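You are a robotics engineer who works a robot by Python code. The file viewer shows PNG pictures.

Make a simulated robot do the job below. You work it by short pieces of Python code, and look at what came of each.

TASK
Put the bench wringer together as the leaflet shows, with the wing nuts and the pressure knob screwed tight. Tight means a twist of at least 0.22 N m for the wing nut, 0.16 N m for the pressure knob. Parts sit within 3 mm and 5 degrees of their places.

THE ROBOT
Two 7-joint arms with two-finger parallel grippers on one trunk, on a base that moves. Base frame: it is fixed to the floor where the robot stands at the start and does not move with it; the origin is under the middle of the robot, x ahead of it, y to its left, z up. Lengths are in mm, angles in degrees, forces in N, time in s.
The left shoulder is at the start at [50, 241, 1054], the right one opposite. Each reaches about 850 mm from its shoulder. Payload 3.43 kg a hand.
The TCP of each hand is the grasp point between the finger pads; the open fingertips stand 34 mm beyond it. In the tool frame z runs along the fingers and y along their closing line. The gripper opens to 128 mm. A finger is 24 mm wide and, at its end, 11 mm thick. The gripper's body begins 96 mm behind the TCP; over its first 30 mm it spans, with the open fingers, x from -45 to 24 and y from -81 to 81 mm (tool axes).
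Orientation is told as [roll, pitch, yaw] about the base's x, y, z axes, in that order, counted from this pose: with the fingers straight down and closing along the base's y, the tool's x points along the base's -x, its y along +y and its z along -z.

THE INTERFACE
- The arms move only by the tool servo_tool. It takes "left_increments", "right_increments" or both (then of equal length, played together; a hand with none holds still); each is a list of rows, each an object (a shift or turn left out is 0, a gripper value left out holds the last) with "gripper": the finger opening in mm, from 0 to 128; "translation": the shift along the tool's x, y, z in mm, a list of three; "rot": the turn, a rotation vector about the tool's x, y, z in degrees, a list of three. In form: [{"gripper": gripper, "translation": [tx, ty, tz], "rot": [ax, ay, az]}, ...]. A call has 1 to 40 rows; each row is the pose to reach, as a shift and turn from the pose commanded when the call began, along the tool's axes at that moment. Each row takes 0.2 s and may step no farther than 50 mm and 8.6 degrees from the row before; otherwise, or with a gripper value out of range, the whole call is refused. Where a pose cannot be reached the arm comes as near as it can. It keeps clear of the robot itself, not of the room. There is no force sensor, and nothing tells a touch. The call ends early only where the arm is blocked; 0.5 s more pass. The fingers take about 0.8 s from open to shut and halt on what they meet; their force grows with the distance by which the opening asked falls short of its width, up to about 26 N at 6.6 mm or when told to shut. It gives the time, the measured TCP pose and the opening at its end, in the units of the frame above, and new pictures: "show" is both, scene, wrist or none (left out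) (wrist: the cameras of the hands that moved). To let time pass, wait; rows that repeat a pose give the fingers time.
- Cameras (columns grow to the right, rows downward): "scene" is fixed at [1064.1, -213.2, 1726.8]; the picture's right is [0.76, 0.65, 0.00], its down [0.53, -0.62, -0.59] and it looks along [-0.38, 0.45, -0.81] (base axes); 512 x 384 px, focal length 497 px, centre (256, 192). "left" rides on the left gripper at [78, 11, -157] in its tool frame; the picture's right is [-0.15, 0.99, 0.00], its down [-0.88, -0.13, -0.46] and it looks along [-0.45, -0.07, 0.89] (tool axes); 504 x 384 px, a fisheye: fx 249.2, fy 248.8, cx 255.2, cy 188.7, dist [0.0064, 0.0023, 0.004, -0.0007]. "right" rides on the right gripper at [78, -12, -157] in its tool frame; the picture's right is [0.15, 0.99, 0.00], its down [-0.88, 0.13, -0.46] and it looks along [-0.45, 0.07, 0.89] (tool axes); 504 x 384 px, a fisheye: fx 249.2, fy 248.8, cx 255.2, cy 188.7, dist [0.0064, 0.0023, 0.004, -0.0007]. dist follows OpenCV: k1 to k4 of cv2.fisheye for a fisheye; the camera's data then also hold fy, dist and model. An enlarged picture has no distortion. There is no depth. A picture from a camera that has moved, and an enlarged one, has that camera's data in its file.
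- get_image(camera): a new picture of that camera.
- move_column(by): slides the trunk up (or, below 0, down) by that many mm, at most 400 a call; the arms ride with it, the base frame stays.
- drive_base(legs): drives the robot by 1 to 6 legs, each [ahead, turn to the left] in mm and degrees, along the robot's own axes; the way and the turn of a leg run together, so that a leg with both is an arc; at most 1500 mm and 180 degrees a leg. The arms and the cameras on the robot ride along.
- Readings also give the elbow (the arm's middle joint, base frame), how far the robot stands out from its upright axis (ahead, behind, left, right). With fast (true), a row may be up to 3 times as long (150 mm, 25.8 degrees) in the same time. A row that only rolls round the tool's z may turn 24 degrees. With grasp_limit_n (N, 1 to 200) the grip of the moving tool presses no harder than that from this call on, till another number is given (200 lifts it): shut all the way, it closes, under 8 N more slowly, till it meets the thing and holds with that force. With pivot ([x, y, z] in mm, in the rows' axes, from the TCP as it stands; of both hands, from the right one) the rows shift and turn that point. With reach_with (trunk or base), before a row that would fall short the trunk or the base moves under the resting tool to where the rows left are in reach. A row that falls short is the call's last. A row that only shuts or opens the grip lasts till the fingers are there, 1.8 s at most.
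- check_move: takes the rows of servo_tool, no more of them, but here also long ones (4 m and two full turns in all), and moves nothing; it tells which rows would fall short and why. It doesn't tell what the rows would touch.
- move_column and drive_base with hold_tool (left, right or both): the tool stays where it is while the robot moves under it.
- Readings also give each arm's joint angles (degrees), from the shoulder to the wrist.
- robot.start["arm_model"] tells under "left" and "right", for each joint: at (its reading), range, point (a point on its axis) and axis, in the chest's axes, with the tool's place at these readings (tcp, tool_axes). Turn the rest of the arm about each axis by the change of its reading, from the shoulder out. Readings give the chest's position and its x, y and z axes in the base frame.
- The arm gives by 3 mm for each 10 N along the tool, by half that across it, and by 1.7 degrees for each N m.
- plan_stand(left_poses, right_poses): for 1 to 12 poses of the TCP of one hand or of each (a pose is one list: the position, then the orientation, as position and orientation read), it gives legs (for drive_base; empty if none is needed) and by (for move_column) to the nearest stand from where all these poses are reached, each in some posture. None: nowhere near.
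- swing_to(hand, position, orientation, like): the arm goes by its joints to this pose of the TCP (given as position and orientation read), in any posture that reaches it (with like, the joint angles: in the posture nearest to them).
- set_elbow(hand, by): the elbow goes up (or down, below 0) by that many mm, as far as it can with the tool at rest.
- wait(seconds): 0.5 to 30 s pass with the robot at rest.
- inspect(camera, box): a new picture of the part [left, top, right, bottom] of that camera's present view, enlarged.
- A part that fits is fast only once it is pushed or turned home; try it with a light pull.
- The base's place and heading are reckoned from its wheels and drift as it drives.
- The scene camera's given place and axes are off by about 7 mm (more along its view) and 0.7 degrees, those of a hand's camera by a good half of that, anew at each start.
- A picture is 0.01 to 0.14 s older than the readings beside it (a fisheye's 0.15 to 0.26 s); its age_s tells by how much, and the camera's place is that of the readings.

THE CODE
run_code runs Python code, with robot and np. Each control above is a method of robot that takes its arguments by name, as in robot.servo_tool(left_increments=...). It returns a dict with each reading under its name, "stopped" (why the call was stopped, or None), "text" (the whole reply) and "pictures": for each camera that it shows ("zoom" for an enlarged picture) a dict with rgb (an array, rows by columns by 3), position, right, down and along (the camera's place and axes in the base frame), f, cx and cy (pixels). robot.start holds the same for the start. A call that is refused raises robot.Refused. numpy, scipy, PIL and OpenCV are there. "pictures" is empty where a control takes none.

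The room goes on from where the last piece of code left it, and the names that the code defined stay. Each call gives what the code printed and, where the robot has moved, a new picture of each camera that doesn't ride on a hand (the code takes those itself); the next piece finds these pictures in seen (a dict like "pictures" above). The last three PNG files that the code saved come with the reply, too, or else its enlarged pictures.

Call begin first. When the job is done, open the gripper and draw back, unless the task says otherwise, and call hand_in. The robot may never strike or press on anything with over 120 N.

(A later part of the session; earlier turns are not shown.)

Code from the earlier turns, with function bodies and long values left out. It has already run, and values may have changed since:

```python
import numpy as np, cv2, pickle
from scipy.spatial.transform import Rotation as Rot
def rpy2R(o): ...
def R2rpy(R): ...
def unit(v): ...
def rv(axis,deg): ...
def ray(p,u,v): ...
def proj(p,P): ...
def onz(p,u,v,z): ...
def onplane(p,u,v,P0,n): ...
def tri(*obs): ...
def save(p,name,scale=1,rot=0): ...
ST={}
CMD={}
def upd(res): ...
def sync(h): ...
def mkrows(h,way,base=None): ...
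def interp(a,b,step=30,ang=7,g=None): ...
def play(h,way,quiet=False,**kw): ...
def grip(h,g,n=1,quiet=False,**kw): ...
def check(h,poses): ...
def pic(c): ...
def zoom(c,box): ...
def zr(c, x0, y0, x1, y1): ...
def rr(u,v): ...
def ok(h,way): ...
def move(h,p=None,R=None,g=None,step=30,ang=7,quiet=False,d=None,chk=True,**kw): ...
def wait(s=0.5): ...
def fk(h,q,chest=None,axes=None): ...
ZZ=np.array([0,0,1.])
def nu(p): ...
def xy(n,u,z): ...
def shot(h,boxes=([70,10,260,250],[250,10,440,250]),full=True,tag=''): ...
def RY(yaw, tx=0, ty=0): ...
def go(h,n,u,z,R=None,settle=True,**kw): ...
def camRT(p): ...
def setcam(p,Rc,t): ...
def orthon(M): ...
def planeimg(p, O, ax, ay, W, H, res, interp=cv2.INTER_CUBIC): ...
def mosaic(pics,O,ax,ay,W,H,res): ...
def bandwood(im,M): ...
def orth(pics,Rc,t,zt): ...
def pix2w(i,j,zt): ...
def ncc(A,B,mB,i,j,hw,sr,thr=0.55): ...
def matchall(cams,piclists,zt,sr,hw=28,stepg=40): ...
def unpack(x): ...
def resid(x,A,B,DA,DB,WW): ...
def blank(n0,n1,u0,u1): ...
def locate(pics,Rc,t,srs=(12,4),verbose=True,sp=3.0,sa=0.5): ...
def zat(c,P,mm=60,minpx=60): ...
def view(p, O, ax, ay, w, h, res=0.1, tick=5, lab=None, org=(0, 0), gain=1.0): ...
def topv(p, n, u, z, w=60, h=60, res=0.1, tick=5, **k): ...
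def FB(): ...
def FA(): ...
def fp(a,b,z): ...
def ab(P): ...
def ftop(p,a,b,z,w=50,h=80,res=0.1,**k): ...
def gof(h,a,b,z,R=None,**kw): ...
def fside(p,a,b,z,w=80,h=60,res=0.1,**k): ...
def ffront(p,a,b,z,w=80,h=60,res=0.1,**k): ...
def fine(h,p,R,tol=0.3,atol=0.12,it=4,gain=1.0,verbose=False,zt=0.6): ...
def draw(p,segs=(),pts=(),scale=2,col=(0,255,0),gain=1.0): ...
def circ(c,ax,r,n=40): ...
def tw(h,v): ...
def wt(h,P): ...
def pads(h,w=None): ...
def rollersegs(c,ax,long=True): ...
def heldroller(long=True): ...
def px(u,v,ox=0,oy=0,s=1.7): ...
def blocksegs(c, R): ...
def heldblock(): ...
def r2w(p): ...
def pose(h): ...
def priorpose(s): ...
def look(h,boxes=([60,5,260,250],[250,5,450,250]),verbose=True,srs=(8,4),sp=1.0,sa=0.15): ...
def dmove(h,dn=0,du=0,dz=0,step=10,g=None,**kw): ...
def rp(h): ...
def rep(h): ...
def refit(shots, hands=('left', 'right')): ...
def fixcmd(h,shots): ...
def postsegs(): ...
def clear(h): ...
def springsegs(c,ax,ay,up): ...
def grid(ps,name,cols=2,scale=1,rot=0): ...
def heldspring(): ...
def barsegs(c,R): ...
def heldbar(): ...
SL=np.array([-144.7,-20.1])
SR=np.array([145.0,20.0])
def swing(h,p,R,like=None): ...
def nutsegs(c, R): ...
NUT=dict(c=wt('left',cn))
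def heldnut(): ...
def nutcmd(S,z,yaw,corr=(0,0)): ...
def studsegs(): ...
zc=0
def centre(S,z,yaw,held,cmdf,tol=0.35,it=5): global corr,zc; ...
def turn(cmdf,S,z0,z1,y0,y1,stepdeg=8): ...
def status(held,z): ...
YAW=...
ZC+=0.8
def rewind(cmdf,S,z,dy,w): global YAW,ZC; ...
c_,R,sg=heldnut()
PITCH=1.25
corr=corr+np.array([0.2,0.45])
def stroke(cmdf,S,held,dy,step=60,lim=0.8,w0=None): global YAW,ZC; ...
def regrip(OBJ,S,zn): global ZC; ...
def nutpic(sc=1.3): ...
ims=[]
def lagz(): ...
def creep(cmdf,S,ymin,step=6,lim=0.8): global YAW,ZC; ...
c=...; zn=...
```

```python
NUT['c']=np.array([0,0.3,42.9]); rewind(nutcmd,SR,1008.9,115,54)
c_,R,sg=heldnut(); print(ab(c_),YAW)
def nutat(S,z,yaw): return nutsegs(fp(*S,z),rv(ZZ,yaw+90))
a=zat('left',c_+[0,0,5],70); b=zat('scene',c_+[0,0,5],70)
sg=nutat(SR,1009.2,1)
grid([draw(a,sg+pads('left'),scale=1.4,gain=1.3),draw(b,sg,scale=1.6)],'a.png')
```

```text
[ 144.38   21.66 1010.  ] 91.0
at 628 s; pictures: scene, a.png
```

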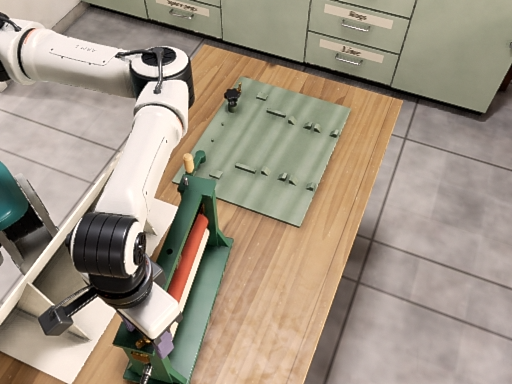

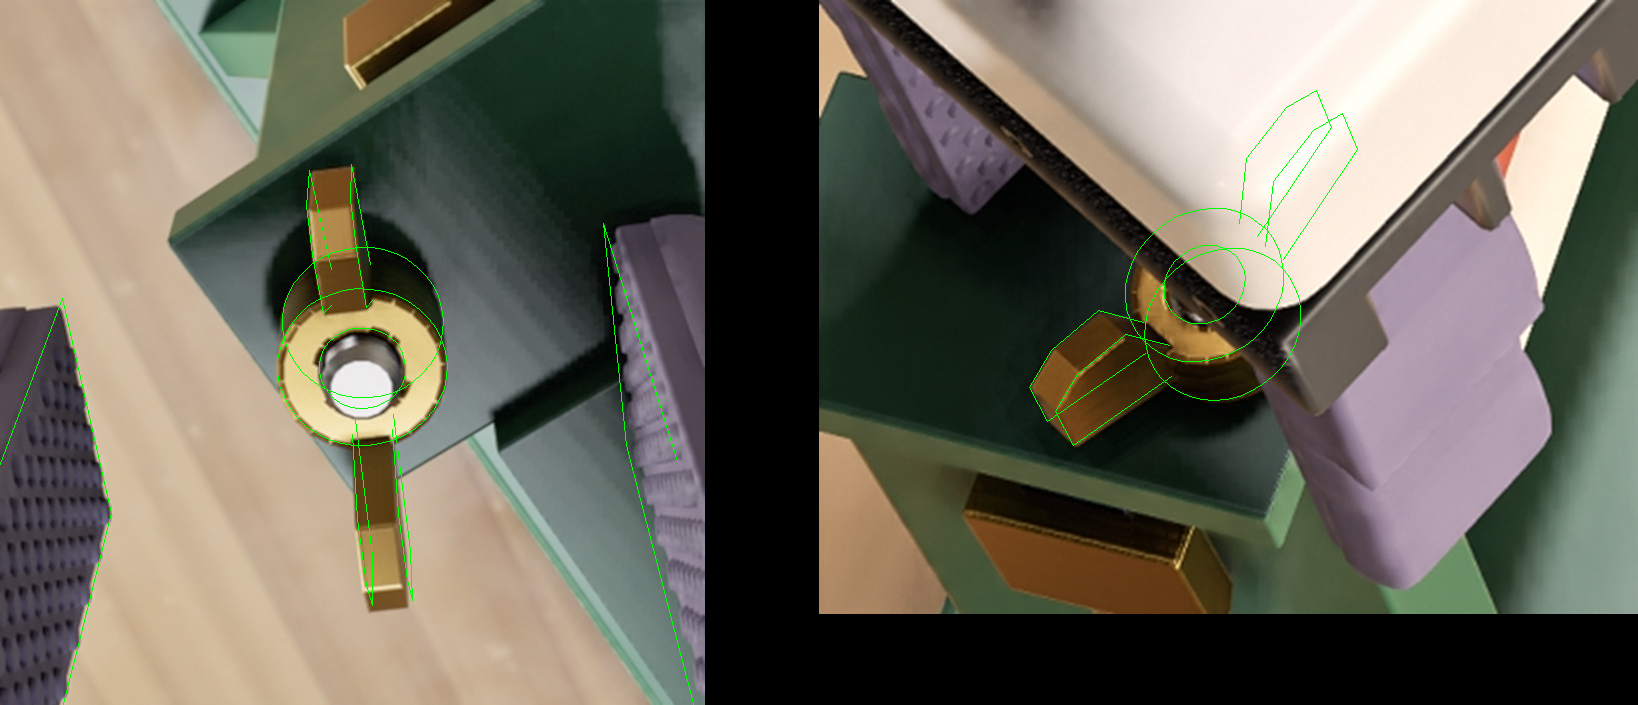

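```python
turn(nutcmd,SR,1008.9,1008.9,YAW,YAW-15); YAW-=15
s=centre(SR+[0.1,0.3],1008.9,YAW,heldnut,nutcmd,tol=0.5,it=3); ZC=1008.9
grip('left',0); wait(0.5)
PITCH=0.0
def creep2(cmdf,S,dy,step=3,lim=0.9,nlim=2):
    global YAW,ZC
    log=[]; cnt=0
    for i in range(int(round(dy/step))):
        YAW-=step; ZC-=PITCH*step/360
        play('left',[cmdf(S,ZC+zc,YAW,corr)],quiet=True); wait(0.5)
        log.append((round(YAW,1),round(float(lagz()),2),ST['left_gripper_width']))
        cnt=cnt+1 if log[-1][1]>lim else 0
        if cnt>=nlim or log[-1][1]>lim+0.4: break
    print(log)
S_=SR+[0.1,0.3]
creep2(nutcmd,S_,30)
c,lag=status(heldnut,ZC)
c_=fp(*SR,1015); a=zat('left',c_,70); save(draw(a,nutat(SR,1009.2,1),scale=1.6,gain=1.3),'a.png')
```

```text
centre 0 [ 144.34   22.02 1010.03] err [-0.76  1.72] tilt [-0.17 -0.17]
centre 1 [ 145.51   21.26 1010.07] err [0.41 0.96] tilt [-0.16 -0.17]
centre 2 [ 144.62   21.02 1010.08] err [-0.48  0.72] tilt [-0.17 -0.18]
l t 633.0 nu [ 712.6 -341.5 1052.2] rpy [ 0.1  0.2 76.1] w 15.2 err [1.5 1.4 1.9] [-0.1  0.2  0.1] J [ 94  35 -84  81 -88  98 -46] elb [ 614.  -59. 1246.] cz 1222.3
[(73.0, -0.0, 15.1), (70.0, 0.6, 15.1), (67.0, 0.3, 15.0), (64.0, 0.7, 15.1), (61.0, 0.7, 14.9), (58.0, 0.8, 14.9), (55.0, 0.7, 14.9), (52.0, 0.8, 14.9), (49.0, 0.5, 15.0), (46.0, 0.6, 15.0)]
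yaw 46.0 zcmd 1008.9 at [ 145.15   20.15 1010.16] dz 1.26 lag [ 0.06 -0.    0.82] w 15.0 J7 -75.7
at 643 s; pictures: scene, a.png
```

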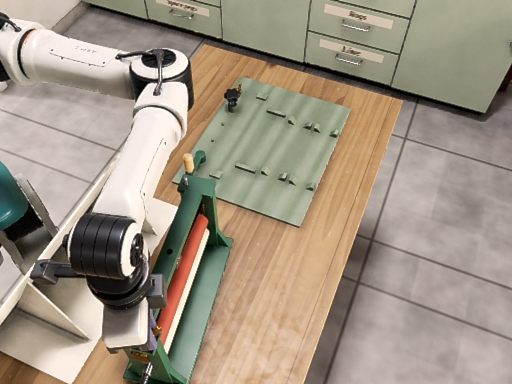

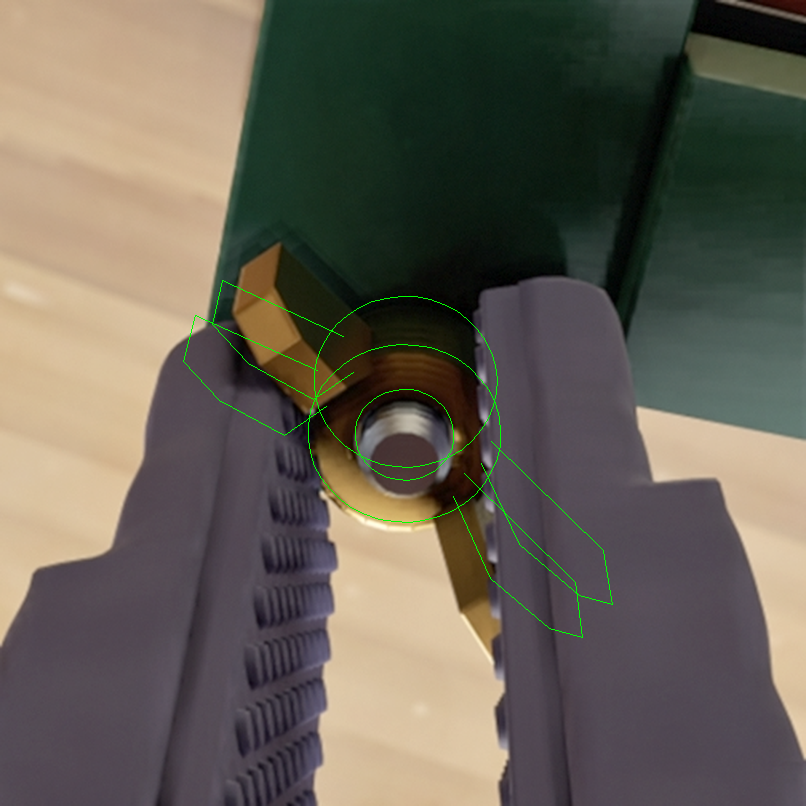

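```python
print(zc); ZC+=2.0
creep2(nutcmd,S_,24,lim=0.95)
c,lag=status(heldnut,ZC)
a=zat('left',c_,70); grid([draw(a,nutat(SR,1009.2,y),scale=1.2,gain=1.3) for y in(-25,-45)]+[zat('scene',c_,80)],'a.png',3)
```

```text
-2.079144879232217
[(43.0, 0.6, 15.0), (40.0, 0.9, 15.0), (37.0, 1.0, 15.0), (34.0, 1.1, 15.1)]
yaw 34.0 zcmd 1010.9 at [ 145.05   20.12 1010.16] dz -0.74 lag [0.07 0.   1.17] w 15.1 J7 -87.3
at 647 s; pictures: scene, a.png
```

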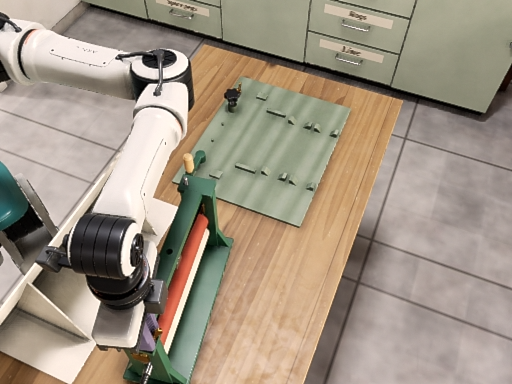

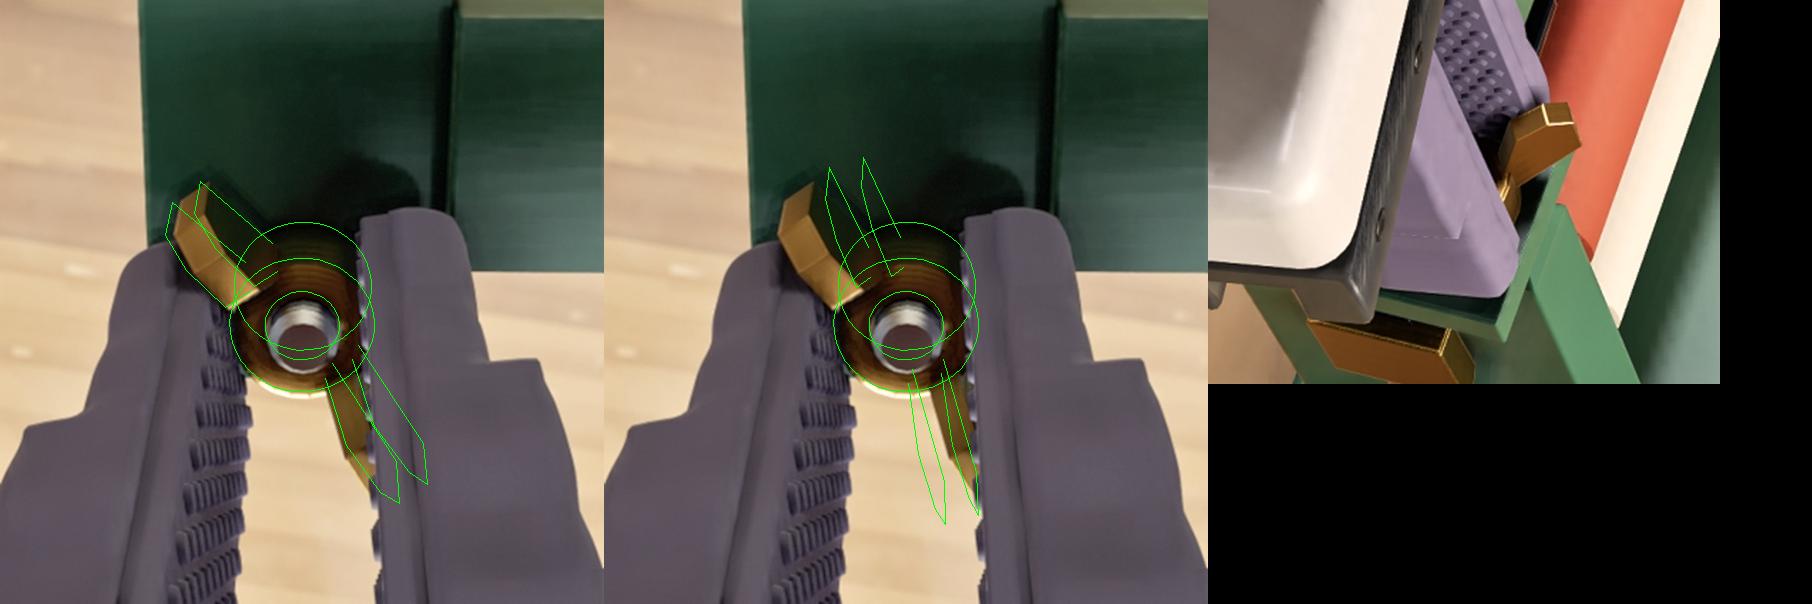

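```python
YAW+=1.0; play('left',[nutcmd(S_,ZC+zc,YAW,corr)],quiet=True); wait(0.5)
grip('left',54); wait(0.5)
dmove('left',dz=60,step=15)
s=look('left'); a=zat('left',fp(*SR,1015),70); b=zat('scene',fp(*SR,1015),70)
sg=nutat(SR,1009.2,-31)+studsegs()
grid([draw(a,sg,scale=1.4,gain=1.3),draw(b,sg,scale=1.6)],'a.png')
gof('left',0,40,1115,RY(100))
go('left',700,100,1100,RY(111.8))
Rn=RY(111.8); cn=xy(523.8,386.3,808.7); RN=rv(ZZ,17+94.8)
go('left',600,300,1000,Rn,g=32)
go('left',523.8,386.3,940,Rn)
go('left',523.8,386.3,890,Rn)
s=look('left'); sg=nutsegs(cn,RN)
save(draw(zat('left',cn+[0,0,15],110),pads('left')+sg,scale=1.6),'b.png')
```

```text
l t 648.7 nu [ 712.3 -342.3 1053.5] rpy [ 0.1  0.  35.2] w 54.0 err [1.8 1.1 1.8] [0.1 0.  0.2] J [ 94  35 -83  81 -88  99 -87] elb [ 616.  -60. 1242.] cz 1222.3
l t 651.0 nu [ 709.9 -341.1 1113. ] rpy [ 0.1  0.  35.3] w 54.0 err [-0.7  2.3  1.3] [0.1 0.  0.3] J [ 99  33 -82  78 -85 105 -88] elb [ 614.  -68. 1275.] cz 1227.4
  located n=507 res=0.25 shift [-0.61  0.28  0.43] [ 0.02 -0.04 -0.02] sd 0.07 0.008
  TOOL left [ 710.56 -341.41 1113.61] [ 0.09 -0.03 35.25] minus cmd [0.04 1.98 1.89] [ 0.09 -0.    0.25]
l t 653.9 nu [ 708.9 -192.7 1115.5] rpy [ -0.1   0.3 100. ] w 54.0 err [0.4 2.6 0.5] [-0.3 -0.1 -0. ] J [ 99  59 -80  96 -83 107 -30] elb [ 581.   67. 1259.] cz 1227.4
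l t 656.8 nu [ 699.9  101.7 1098.9] rpy [  0.1   0.4 111.8] w 54.0 err [-0.1  1.7 -1.1] [-0.4  0.1 -0. ] J [ 95  97 -75  93 -89 111 -60] elb [ 436.  201. 1226.] cz 1224.2
l t 659.5 nu [ 599.6  298.  1000.9] rpy [  0.1   0.4 111.8] w 32.2 err [-0.4 -2.   0.9] [-0.4  0.1 -0. ] J [ 92 121 -87  84 -91  94 -95] elb [ 308.  232. 1216.] cz 1219.6
l t 661.4 nu [521.9 385.6 939.7] rpy [  0.1   0.4 111.8] w 32.2 err [-1.9 -0.7 -0.3] [-0.4  0.1 -0. ] J [  95  129  -98   72  -92   86 -113] elb [ 269.  231. 1197.] cz 1218.7
l t 662.7 nu [523.5 385.4 888.9] rpy [  0.1   0.4 111.8] w 32.2 err [-0.3 -0.9 -1.1] [-0.4  0.1 -0. ] J [  99  128 -107   70  -91   79 -114] elb [ 277.  231. 1187.] cz 1218.7
  located n=117 res=0.25 shift [ 0.67 -0.08  1.37] [-0.07  0.    0.02] sd 0.13 0.026
  TOOL left [523.79 385.43 890.29] [  0.12   0.47 111.81] minus cmd [-0.01 -0.87  0.29] [-0.48  0.08  0.01]
at 663 s; pictures: scene, a.png, b.png
```

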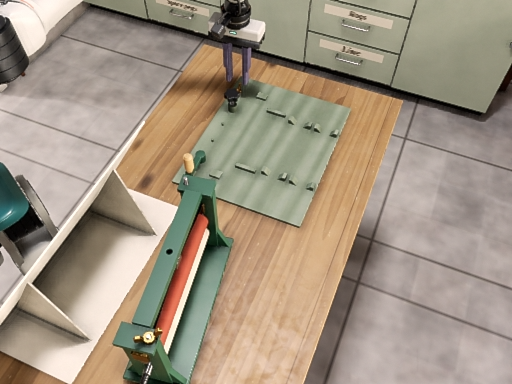

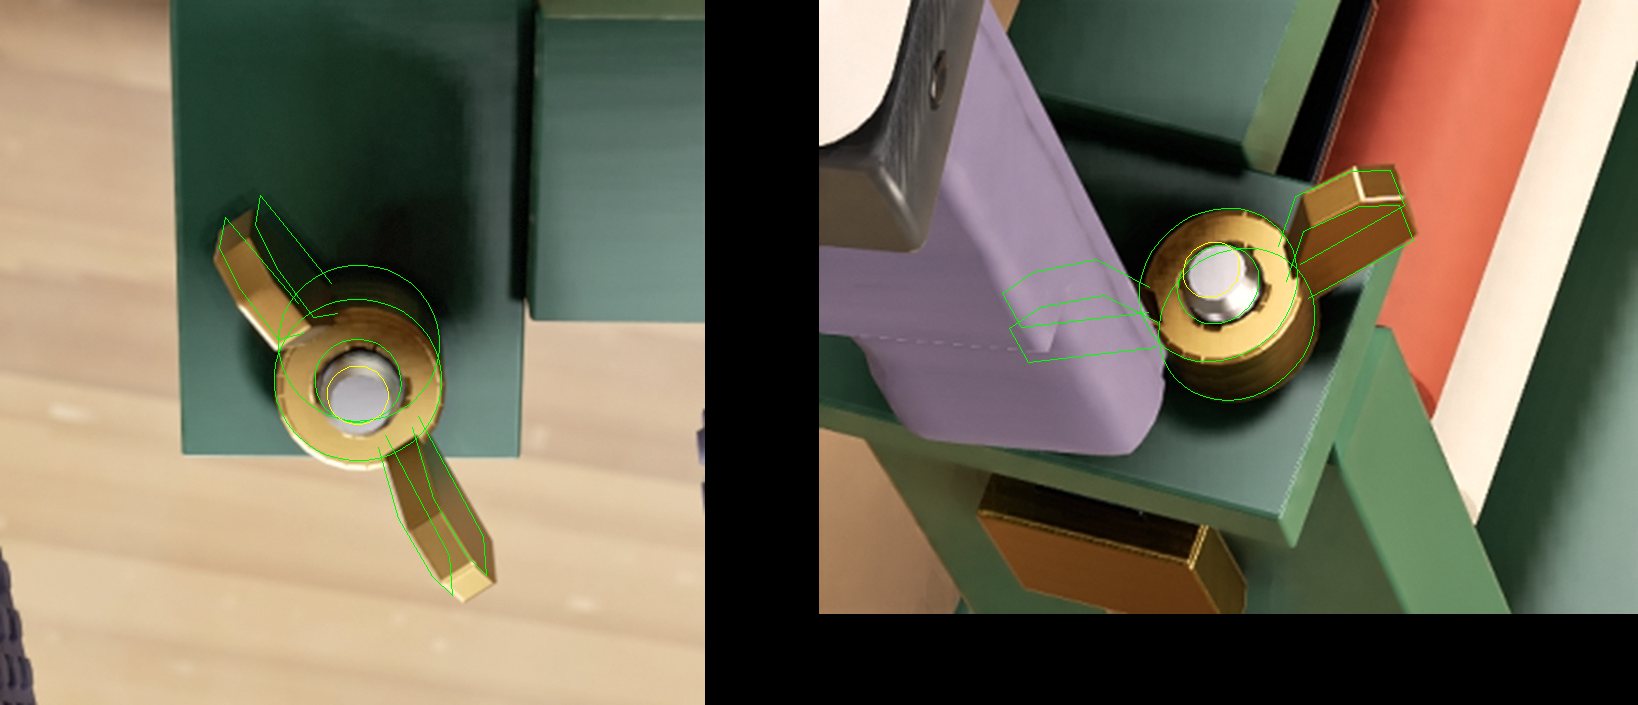

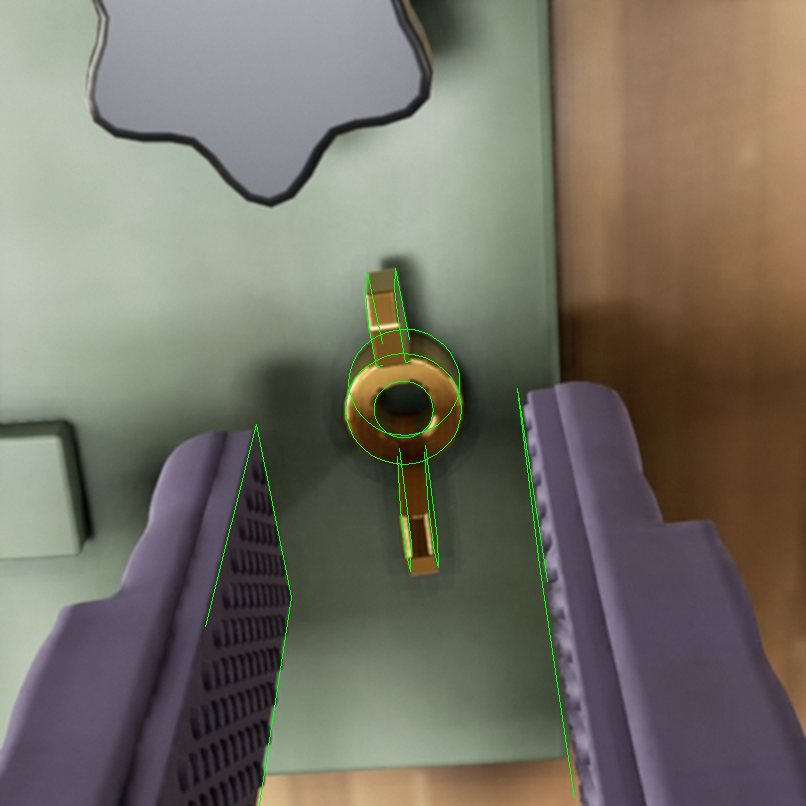

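```python
go('left',523.8,387.0,847.3,Rn,step=10)
s=look('left'); print(wt('left',cn))
save(draw(zat('left',cn+[0,0,10],70),pads('left')+sg,scale=1.4,gain=1.4),'b.png')
```

```text
l t 664.5 nu [523.7 388.1 845.8] rpy [  0.1   0.4 111.8] w 32.2 err [-0.1  1.1 -1.5] [-0.4  0.1 -0. ] J [ 104  126 -116   66  -92   74 -116] elb [ 285.  228. 1166.] cz 1218.2
  located n=82 res=0.18 shift [ 0.72 -1.33  1.77] [ 0.02 -0.03 -0.02] sd 0.15 0.043
  TOOL left [524.69 386.55 847.05] [  0.04   0.41 111.77] minus cmd [ 0.89 -0.45 -0.25] [-0.41  0.   -0.03]
[-0.1   0.88 38.35]
at 665 s; pictures: scene, b.png
```

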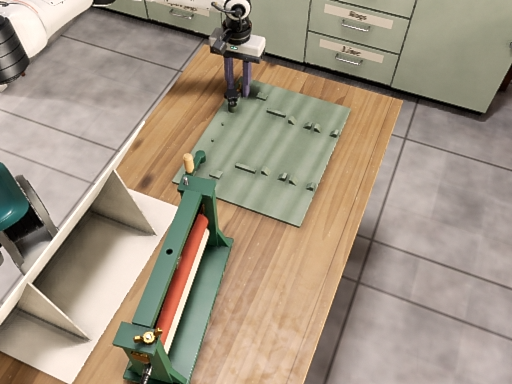

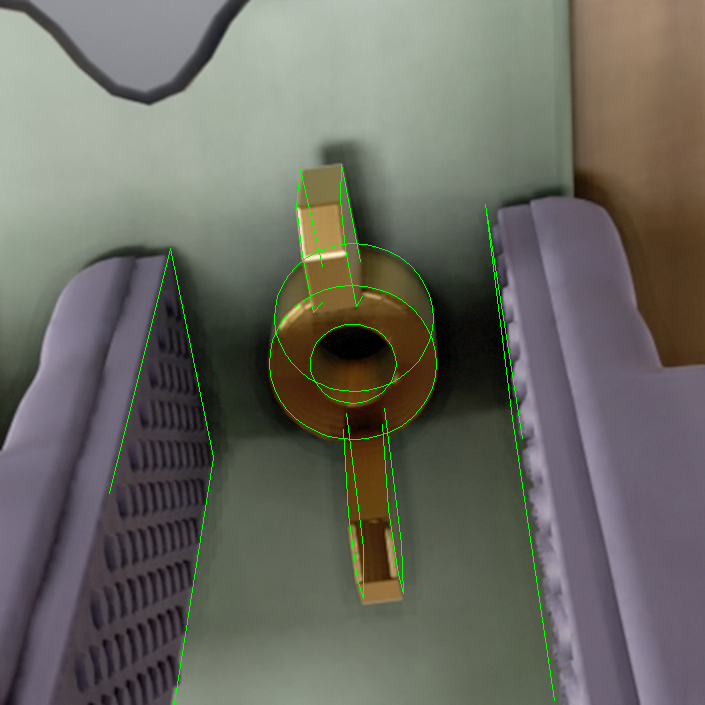

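```python
grip('left',0); wait(0.5)
NUT=dict(c=np.array([-0.2,0.3,38.35]),R=np.diag([1.,-1,-1]))
dmove('left',dz=90,step=12)
go('left',600,250,1060,RY(140))
go('left',680,80,1110,RY(190))
YAW=276.0; corr=np.zeros(2); zc=0
R=RY(YAW); go('left',*nu(fp(*SL,1110)-R@np.array([78,11,0])),R)
s=look('left'); a=zat('left',fp(*SL,1020),50)
c,R,sg=heldnut()
grid([ftop(a,*SL,1025.7,24,24,0.04,tick=2),draw(zat('left',c+[0,0,10],60),sg,scale=1.2,gain=1.3),draw(zat('scene',c+[0,0,10],60),sg,scale=1.2)],'a.png',3)
```

```text
l t 665.3 nu [522.6 387.8 846. ] rpy [  0.1   0.4 111.8] w 15.6 err [-1.2  0.8 -1.3] [-0.4  0.1 -0. ] J [ 104  126 -116   66  -92   74 -116] elb [ 286.  226. 1167.] cz 1218.2
l t 668.7 nu [524.5 388.4 936.1] rpy [  0.1   0.4 111.8] w 15.6 err [ 0.7  1.4 -1.2] [-0.4  0.1 -0. ] J [  94  128  -98   72  -90   85 -114] elb [ 272.  231. 1198.] cz 1214.0
l t 671.1 nu [ 601.1  248.7 1059.8] rpy [  0.    0.  139.9] w 15.6 err [ 1.1 -1.3 -0.2] [ 0.   0.  -0.1] J [ 84 122 -74  93 -86 101 -57] elb [ 305.  232. 1238.] cz 1215.6
l t 674.3 nu [ 680.9   81.1 1111.2] rpy [   0.     0.2 -170. ] w 15.6 err [0.9 1.1 1.2] [-0.  -0.2 -0. ] J [ 66  99 -45  98 -83 111  23] elb [ 428.  204. 1239.] cz 1211.5
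l t 678.5 nu [ 603.4 -136.  1111.2] rpy [ -0.   -0.1 -84.1] w 15.6 err [3.5 0.9 1.2] [-0.1  0.  -0.1] J [ 84  73 -57 122 -76 114 159] elb [ 536.  127. 1218.] cz 1220.7
  located n=344 res=0.24 shift [-0.56  0.83 -0.26] [-0.03 -0.01 -0.04] sd 0.07 0.008
  TOOL left [ 603.29 -134.88 1110.71] [  0.01  -0.15 -84.11] minus cmd [3.39 1.99 0.71] [-0.15  0.01 -0.11]
at 679 s; pictures: scene, a.png
```

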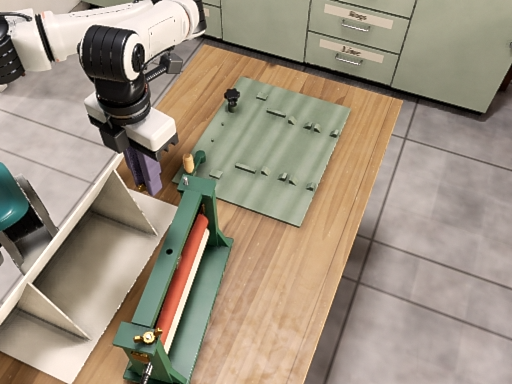

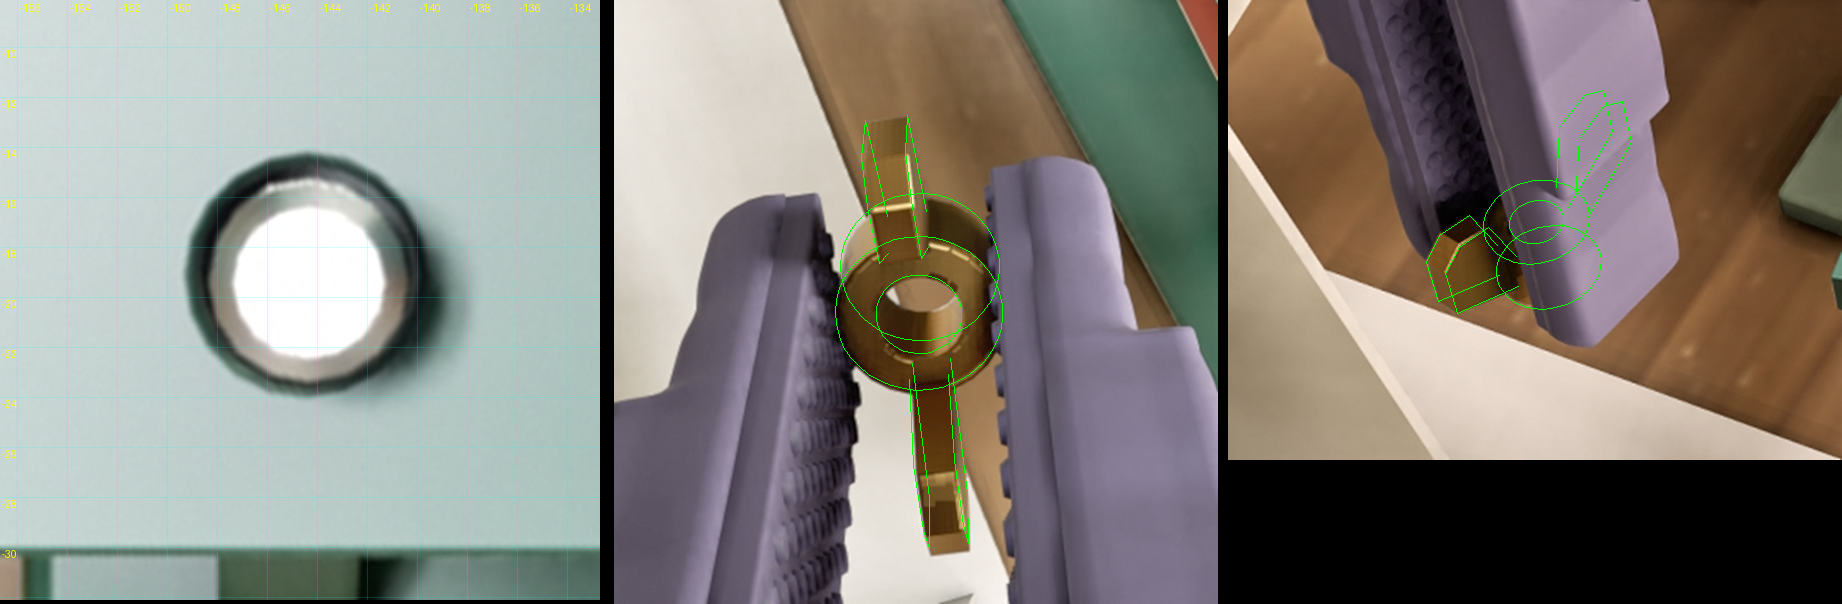

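```python
SL=np.array([-144.4,-19.6]); NUT['c'][0]=-0.35
CMD['left']=(CMD['left'][0]+xy(2.5,1.5,0.7),CMD['left'][1])
p,R=nutcmd(SL,1060,YAW); go('left',*nu(p),R)
p,R=nutcmd(SL,1033,YAW); go('left',*nu(p),R,step=6); print(clear('left'))
s=centre(SL,1028.5,YAW,heldnut,nutcmd); print(corr,zc)
c,R,sg=heldnut(); ims=[draw(zat('left',c+[0,0,5],60),sg+studsegs(),scale=1.2,gain=1.3)]
if np.linalg.norm(ab(c)[:2]-SL)<0.6:
  for z in (1026,1024,1022,1020,1018,1016,1014.5,1013.2,1012):
    p,R=nutcmd(SL,z+zc,YAW,corr); go('left',*nu(p),R,step=3,quiet=True,chk=False)
    s=look('left',verbose=False); c=ab(heldnut()[0]); print(z,c,'lag',round(c[2]-z,2),ST['left_gripper_width'])
    if c[2]-z>1.6: break
ZC=z
c,R,sg=heldnut(); sg+=studsegs()
grid(ims+[draw(zat('left',c+[0,0,5],60),sg,scale=1.2,gain=1.3),draw(zat('scene',c+[0,0,5],60),sg,scale=1.2)],'a.png',3)
```

```text
l t 680.1 nu [ 625.3  -60.9 1098.3] rpy [ -0.   -0.1 -84.1] w 15.6 err [-0.6  1.3 -0. ] [-0.1  0.  -0.1] J [ 80  87 -56 120 -78 110 142] elb [ 479.  178. 1226.] cz 1220.7
l t 681.9 nu [ 625.4  -62.5 1071.1] rpy [ -0.   -0.1 -84.1] w 15.6 err [-0.5 -0.3 -0.2] [-0.1  0.  -0.1] J [ 76  89 -58 122 -80 105 141] elb [ 472.  180. 1224.] cz 1220.7
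209.0
centre 0 [-143.4   -20.38 1028.72] err [ 1.   -0.78] tilt [ 0.02 -0.11]
centre 1 [-144.64  -19.59 1028.62] err [-0.24  0.01] tilt [ 0.02 -0.12]
[-0.7   0.54] -0.1076940439925238
1026 [-144.48  -19.65 1026.08] lag 0.08 15.6
1024 [-144.52  -19.66 1023.94] lag -0.06 15.6
1022 [-144.59  -19.66 1021.84] lag -0.16 15.6
1020 [-144.69  -19.63 1019.77] lag -0.23 15.6
1018 [-144.33  -20.2  1017.96] lag -0.04 15.6
1016 [-144.87  -20.12 1016.35] lag 0.35 15.6
1014.5 [-144.52  -19.99 1015.29] lag 0.79 15.6
1013.2 [-144.33  -19.65 1014.35] lag 1.15 15.6
1012 [-144.31  -19.64 1014.33] lag 2.33 15.6
at 694 s; pictures: scene, a.png
```

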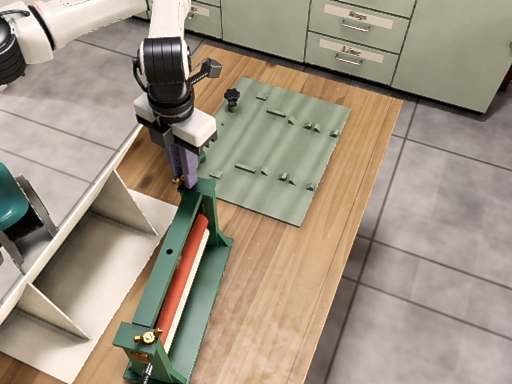

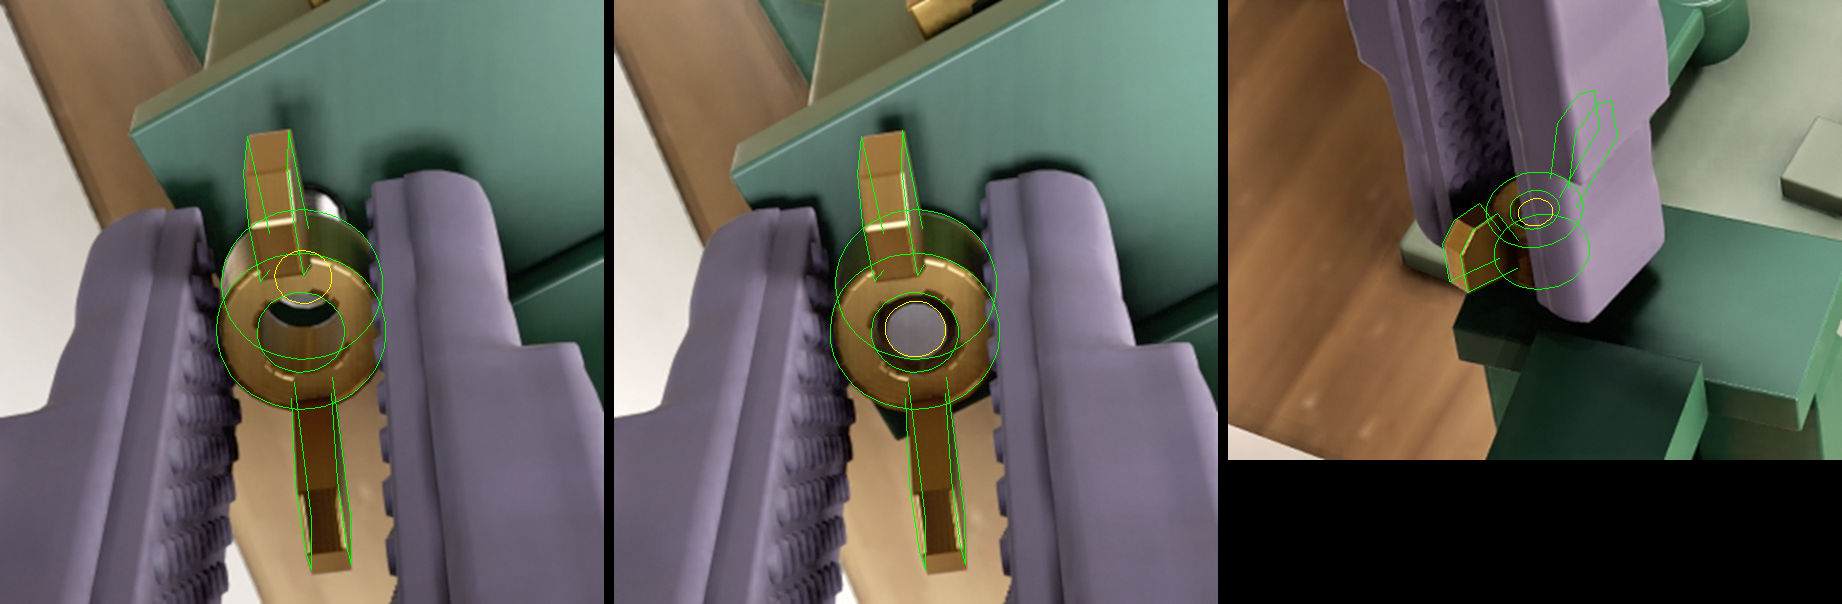

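```python
PITCH=1.25; ZC=1012.6
c,lag,t_=stroke(nutcmd,SL,heldnut,270,90)
ims=[nutpic(1.2)]; zn=c[2]
if not t_:
    NUT=dict(c=np.array([0,0.3,42.9]),R=np.array([[0,1,0],[1,0,0],[0,0,-1.]]))
    rewind(nutcmd,SL,zn-0.3,270,54); print(ab(heldnut()[0])); ims.append(nutpic(1.2))
grid(ims,'a.png')
```

```text
yaw 186.0 zcmd 1012.29 at [-144.38  -19.99 1013.93] dz 1.64 lag [-0.36 -0.4   0.06] w 15.6 J7 50.3
yaw 96.0 zcmd 1011.98 at [-145.02  -19.51 1013.57] dz 1.59 lag [-0.3   0.01 -0.14] w 15.6 J7 -40.0
yaw 6.0 zcmd 1011.66 at [-144.37  -19.39 1013.12] dz 1.46 lag [-0.14 -0.24 -0.01] w 15.6 J7 -129.7
CHECK: left hand would fall short: row 23, 24, 25, 26, 27, 28, 29, 30, 31, 32, 33, 34 (row 23: joint 7 at its end (1 is at the shoulder); short by 1.0 mm and 134.0 degrees; another posture of the arm reaches the last pose; with reach_with the robot looks for a place from which the rows are in reach)
Traceback (most recent call last):
  File "code85", line 7, in <module>
    rewind(nutcmd,SL,zn-0.3,270,54); print(ab(heldnut()[0])); ims.append(nutpic(1.2))
    ~~~~~~^^^^^^^^^^^^^^^^^^^^^^^^^
  File "code75", line 16, in rewind
    turn(cmdf,S,z,z,YAW,YAW+dy); YAW+=dy; ZC=z
    ~~~~^^^^^^^^^^^^^^^^^^^^^^^
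  File "code74", line 4, in turn
    if not ok('left',way): raise RuntimeError('reach')
                           ^^^^^^^^^^^^^^^^^^^^^^^^^^^
RuntimeError: reach
at 706 s; pictures: scene, 1633_zoom.png, 1634_zoom.png, 1635_zoom.png
```

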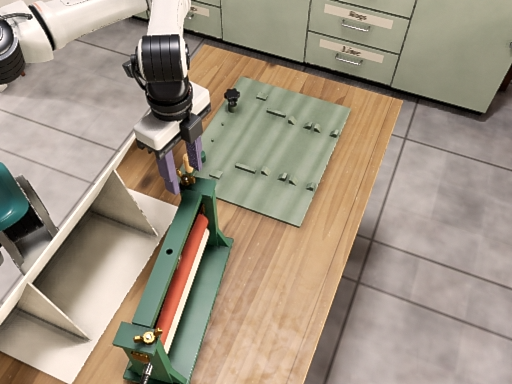

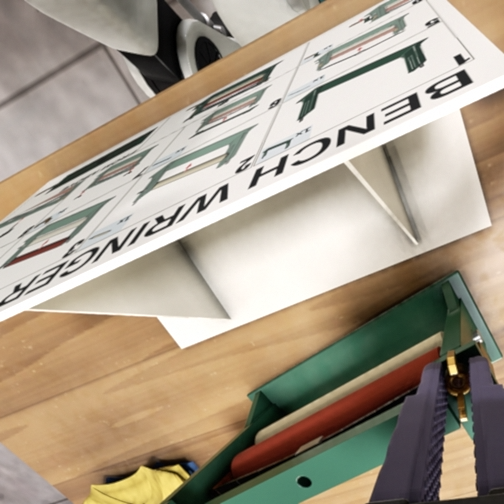

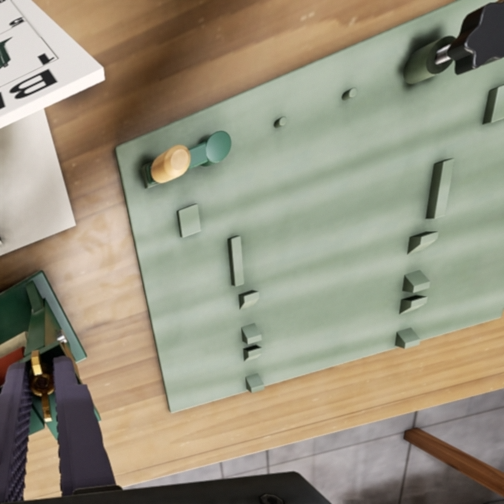

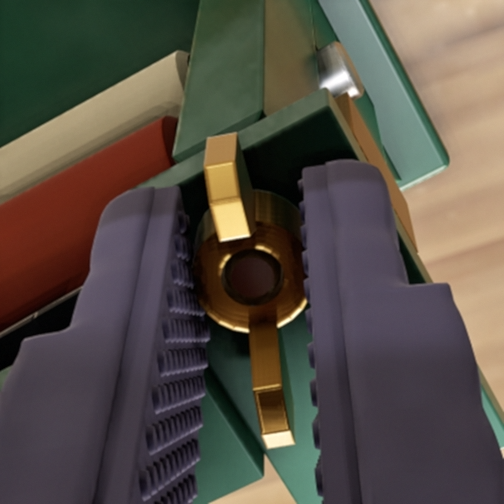

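```python
def turn(cmdf,S,z0,z1,y0,y1,stepdeg=8):
    n=int(np.ceil(abs(y1-y0)/stepdeg)); way=[cmdf(S,z0+(z1-z0)*i/n+zc,y0+(y1-y0)*i/n,corr) for i in range(1,n+1)]
    for i in range(0,n,18):
        if not ok('left',way[i:i+18]): raise RuntimeError('reach')
        play('left',way[i:i+18],quiet=True)
    wait(0.5)
print(YAW); turn(nutcmd,SL,zn-0.3,zn-0.3,YAW,YAW+270); YAW+=270; ZC=zn-0.3
s=look('left',verbose=False); print(ab(heldnut()[0])); save(nutpic(1.4),'a.png')
```

```text
6.0
[-144.69  -20.83 1012.68]
at 714 s; pictures: scene, a.png
```

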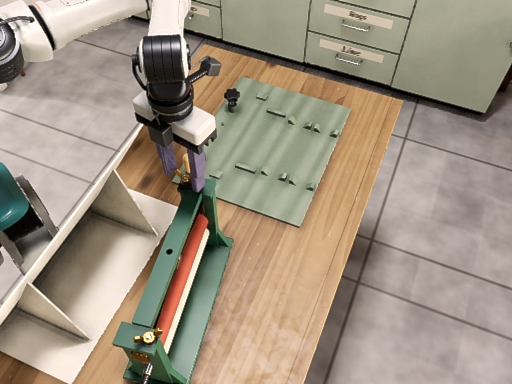

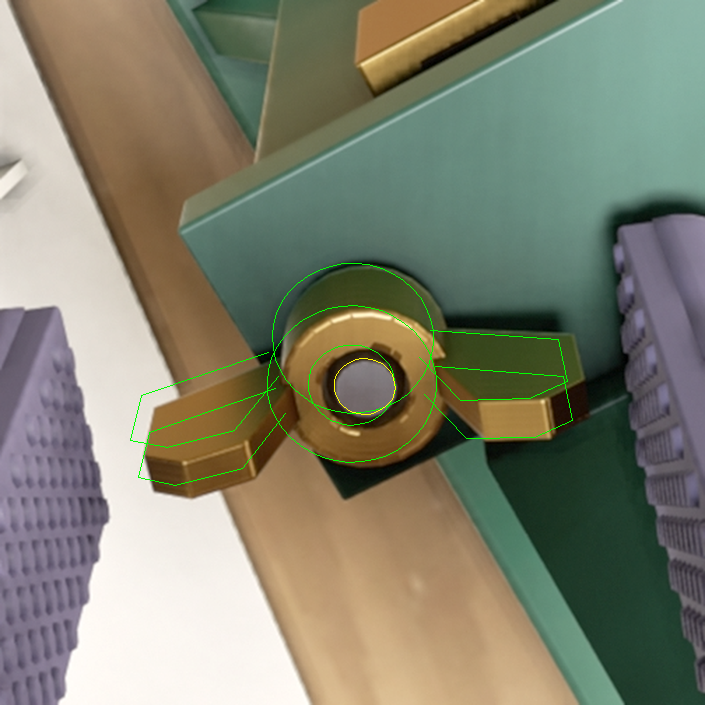

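```python
corr=corr+np.array([0.2,0.7]); p,R=nutcmd(SL,ZC+zc,YAW,corr); go('left',*nu(p),R,quiet=True,chk=False); s=look('left',verbose=False)
ims=[]; TOT=270
for k in range(5):
    regrip(NUT,SL,zn)
    d=270 if k==0 else 180
    c,lag,t_=stroke(nutcmd,SL,heldnut,d,90,lim=0.6); TOT+=d
    zn=c[2]; ims.append(nutpic(1.0))
    if t_: print('RESIST'); break
    NUT['c']=np.array([0,0.3,42.9]); rewind(nutcmd,SL,zn-0.3,180,54)
print(TOT); ims.append(nutpic(1.0))
grid(ims,'a.png',3)
```

```text
regrip offset [-0.42  0.76 42.42]
yaw 186.0 zcmd 1012.99 at [-144.31  -19.89 1012.88] dz -0.11 lag [-0.12  0.12 -0.05] w 40.6 J7 50.3
yaw 96.0 zcmd 1012.68 at [-144.72  -19.66 1012.6 ] dz -0.08 lag [-0.24  0.21  0.26] w 40.6 J7 -39.4
yaw 6.0 zcmd 1012.37 at [-144.45  -19.62 1012.22] dz -0.14 lag [0.01 0.17 0.32] w 40.6 J7 -129.2
 regrip offset [ 0.45  0.17 42.57]
yaw 96.0 zcmd 1011.94 at [-144.5   -19.71 1011.95] dz 0.01 lag [-0.36  0.29 -0.11] w 40.9 J7 -40.0
yaw 6.0 zcmd 1011.63 at [-144.53  -19.8  1011.53] dz -0.1 lag [ 0.05 -0.08  0.34] w 40.9 J7 -129.1
 regrip offset [ 0.    0.25 41.82]
yaw 96.0 zcmd 1011.99 at [-144.52  -19.7  1011.26] dz -0.73 lag [-0.05  0.18  0.22] w 41.1 J7 -39.3
yaw 6.0 zcmd 1011.68 at [-144.52  -19.79 1010.94] dz -0.74 lag [0.02 0.04 0.29] w 41.1 J7 -129.2
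 regrip offset [ 0.13  0.26 42.23]
yaw 96.0 zcmd 1011.0 at [-144.57  -19.73 1010.7 ] dz -0.29 lag [-0.11  0.22  0.3 ] w 40.7 J7 -39.3
yaw 6.0 zcmd 1010.68 at [-144.53  -19.8  1010.3 ] dz -0.38 lag [-0.   -0.08  0.18] w 40.7 J7 -129.3
 regrip offset [ 0.98  0.17 42.26]
yaw 96.0 zcmd 1010.33 at [-144.53  -19.66 1010.  ] dz -0.33 lag [-0.18 -0.02 -0.13] w 41.1 J7 -40.0
yaw 6.0 zcmd 1010.02 at [-144.49  -19.77 1009.63] dz -0.38 lag [-0.06  0.11 -0.08] w 41.1 J7 -129.8
1260
at 802 s; pictures: scene, a.png
```

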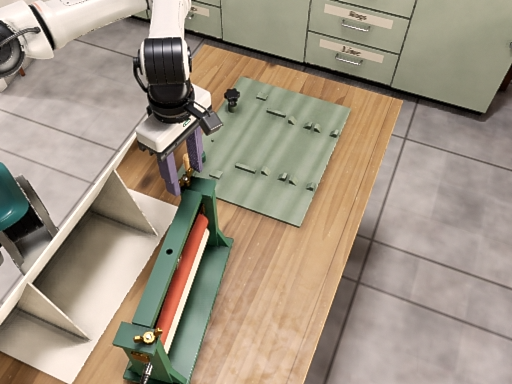

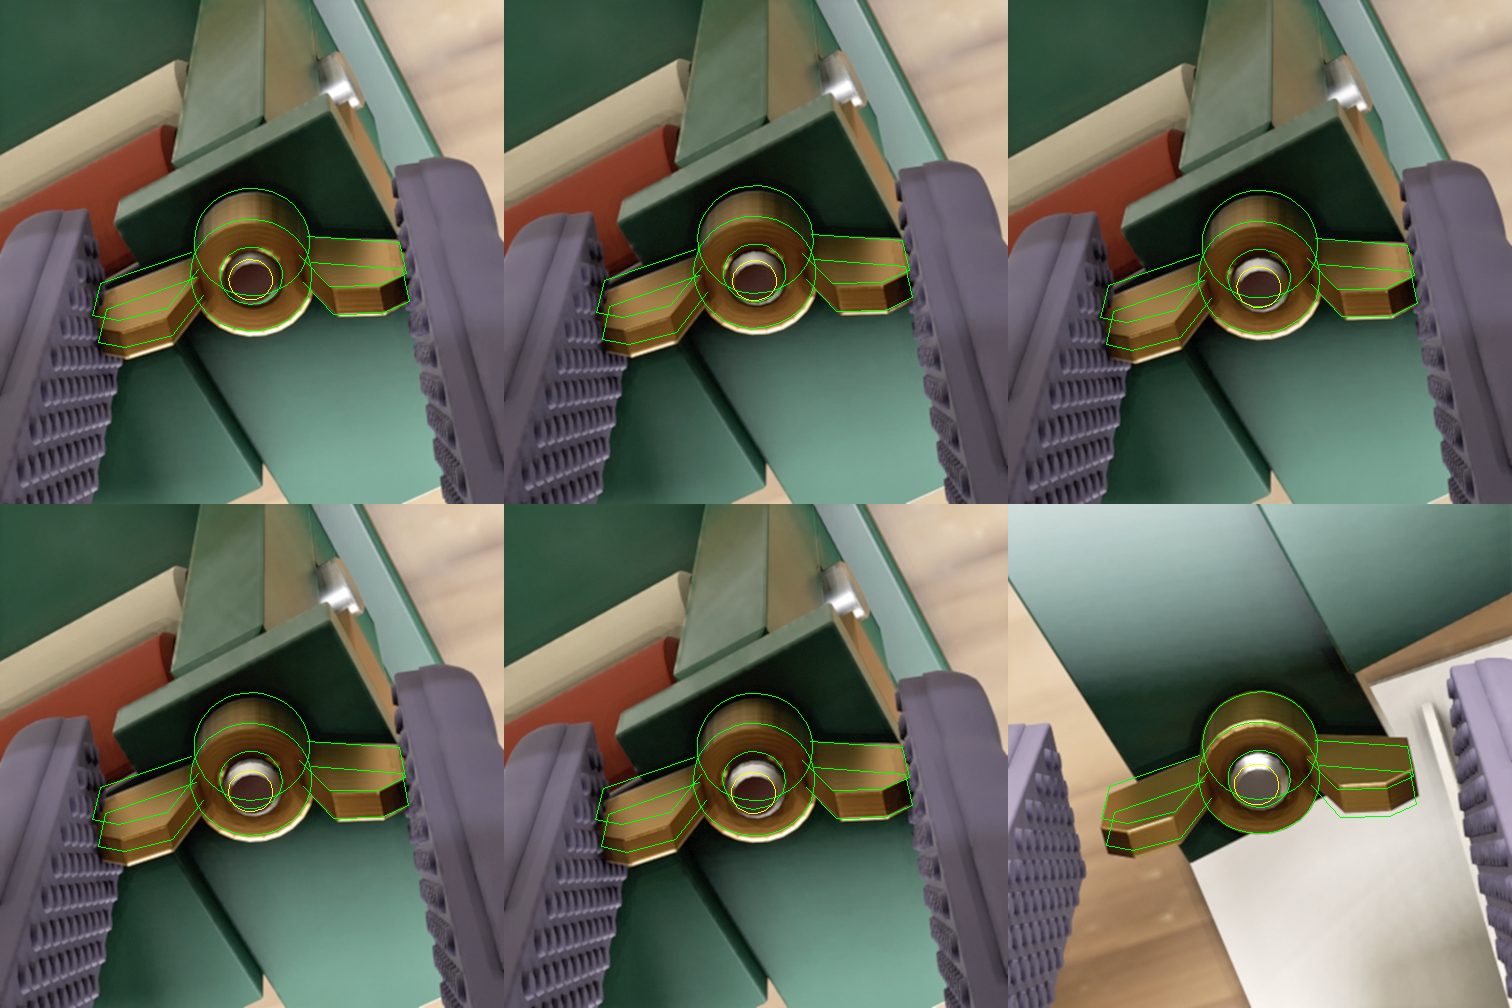

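```python
zn=1010.1
regrip(NUT,SL,zn)
creep2(nutcmd,SL,180,step=7.5,lim=0.55)
c,lag=status(heldnut,ZC); ims=[nutpic(1.2)]
NUT['c']=np.array([0,0.3,42.9]); rewind(nutcmd,SL,1009.0,255,54); print(ab(heldnut()[0]),YAW)
a=zat('left',fp(*SL,1015),70); ims.append(draw(a,nutat(SL,1009.4,YAW-255+3)+pads('left'),scale=1.2,gain=1.3))
grid(ims,'a.png')
```

```text
regrip offset [ 1.02  0.08 42.22]
[(178.5, 0.2, 41.0), (171.0, 0.1, 41.0), (163.5, -0.0, 41.0), (156.0, 0.1, 41.0), (148.5, -0.0, 41.0), (141.0, 0.1, 41.0), (133.5, 0.1, 41.0), (126.0, -0.0, 41.0), (118.5, -0.01, 41.0), (111.0, 0.29, 41.0), (103.5, 0.19, 41.0), (96.0, 0.1, 41.0), (88.5, 0.19, 41.0), (81.0, 0.2, 41.0), (73.5, 0.4, 41.0), (66.0, 0.4, 41.0), (58.5, 0.1, 41.0), (51.0, 0.1, 41.0), (43.5, 0.1, 41.0), (36.0, 0.2, 41.0), (28.5, 0.2, 41.0), (21.0, 0.3, 41.0), (13.5, 0.1, 41.0), (6.0, 0.3, 41.0)]
yaw 6.0 zcmd 1009.38 at [-144.49  -19.71 1009.41] dz 0.03 lag [-0.02 -0.2   0.29] w 41.0 J7 -129.3
[-144.71  -20.39 1009.79] 261.0
at 840 s; pictures: scene, a.png
```

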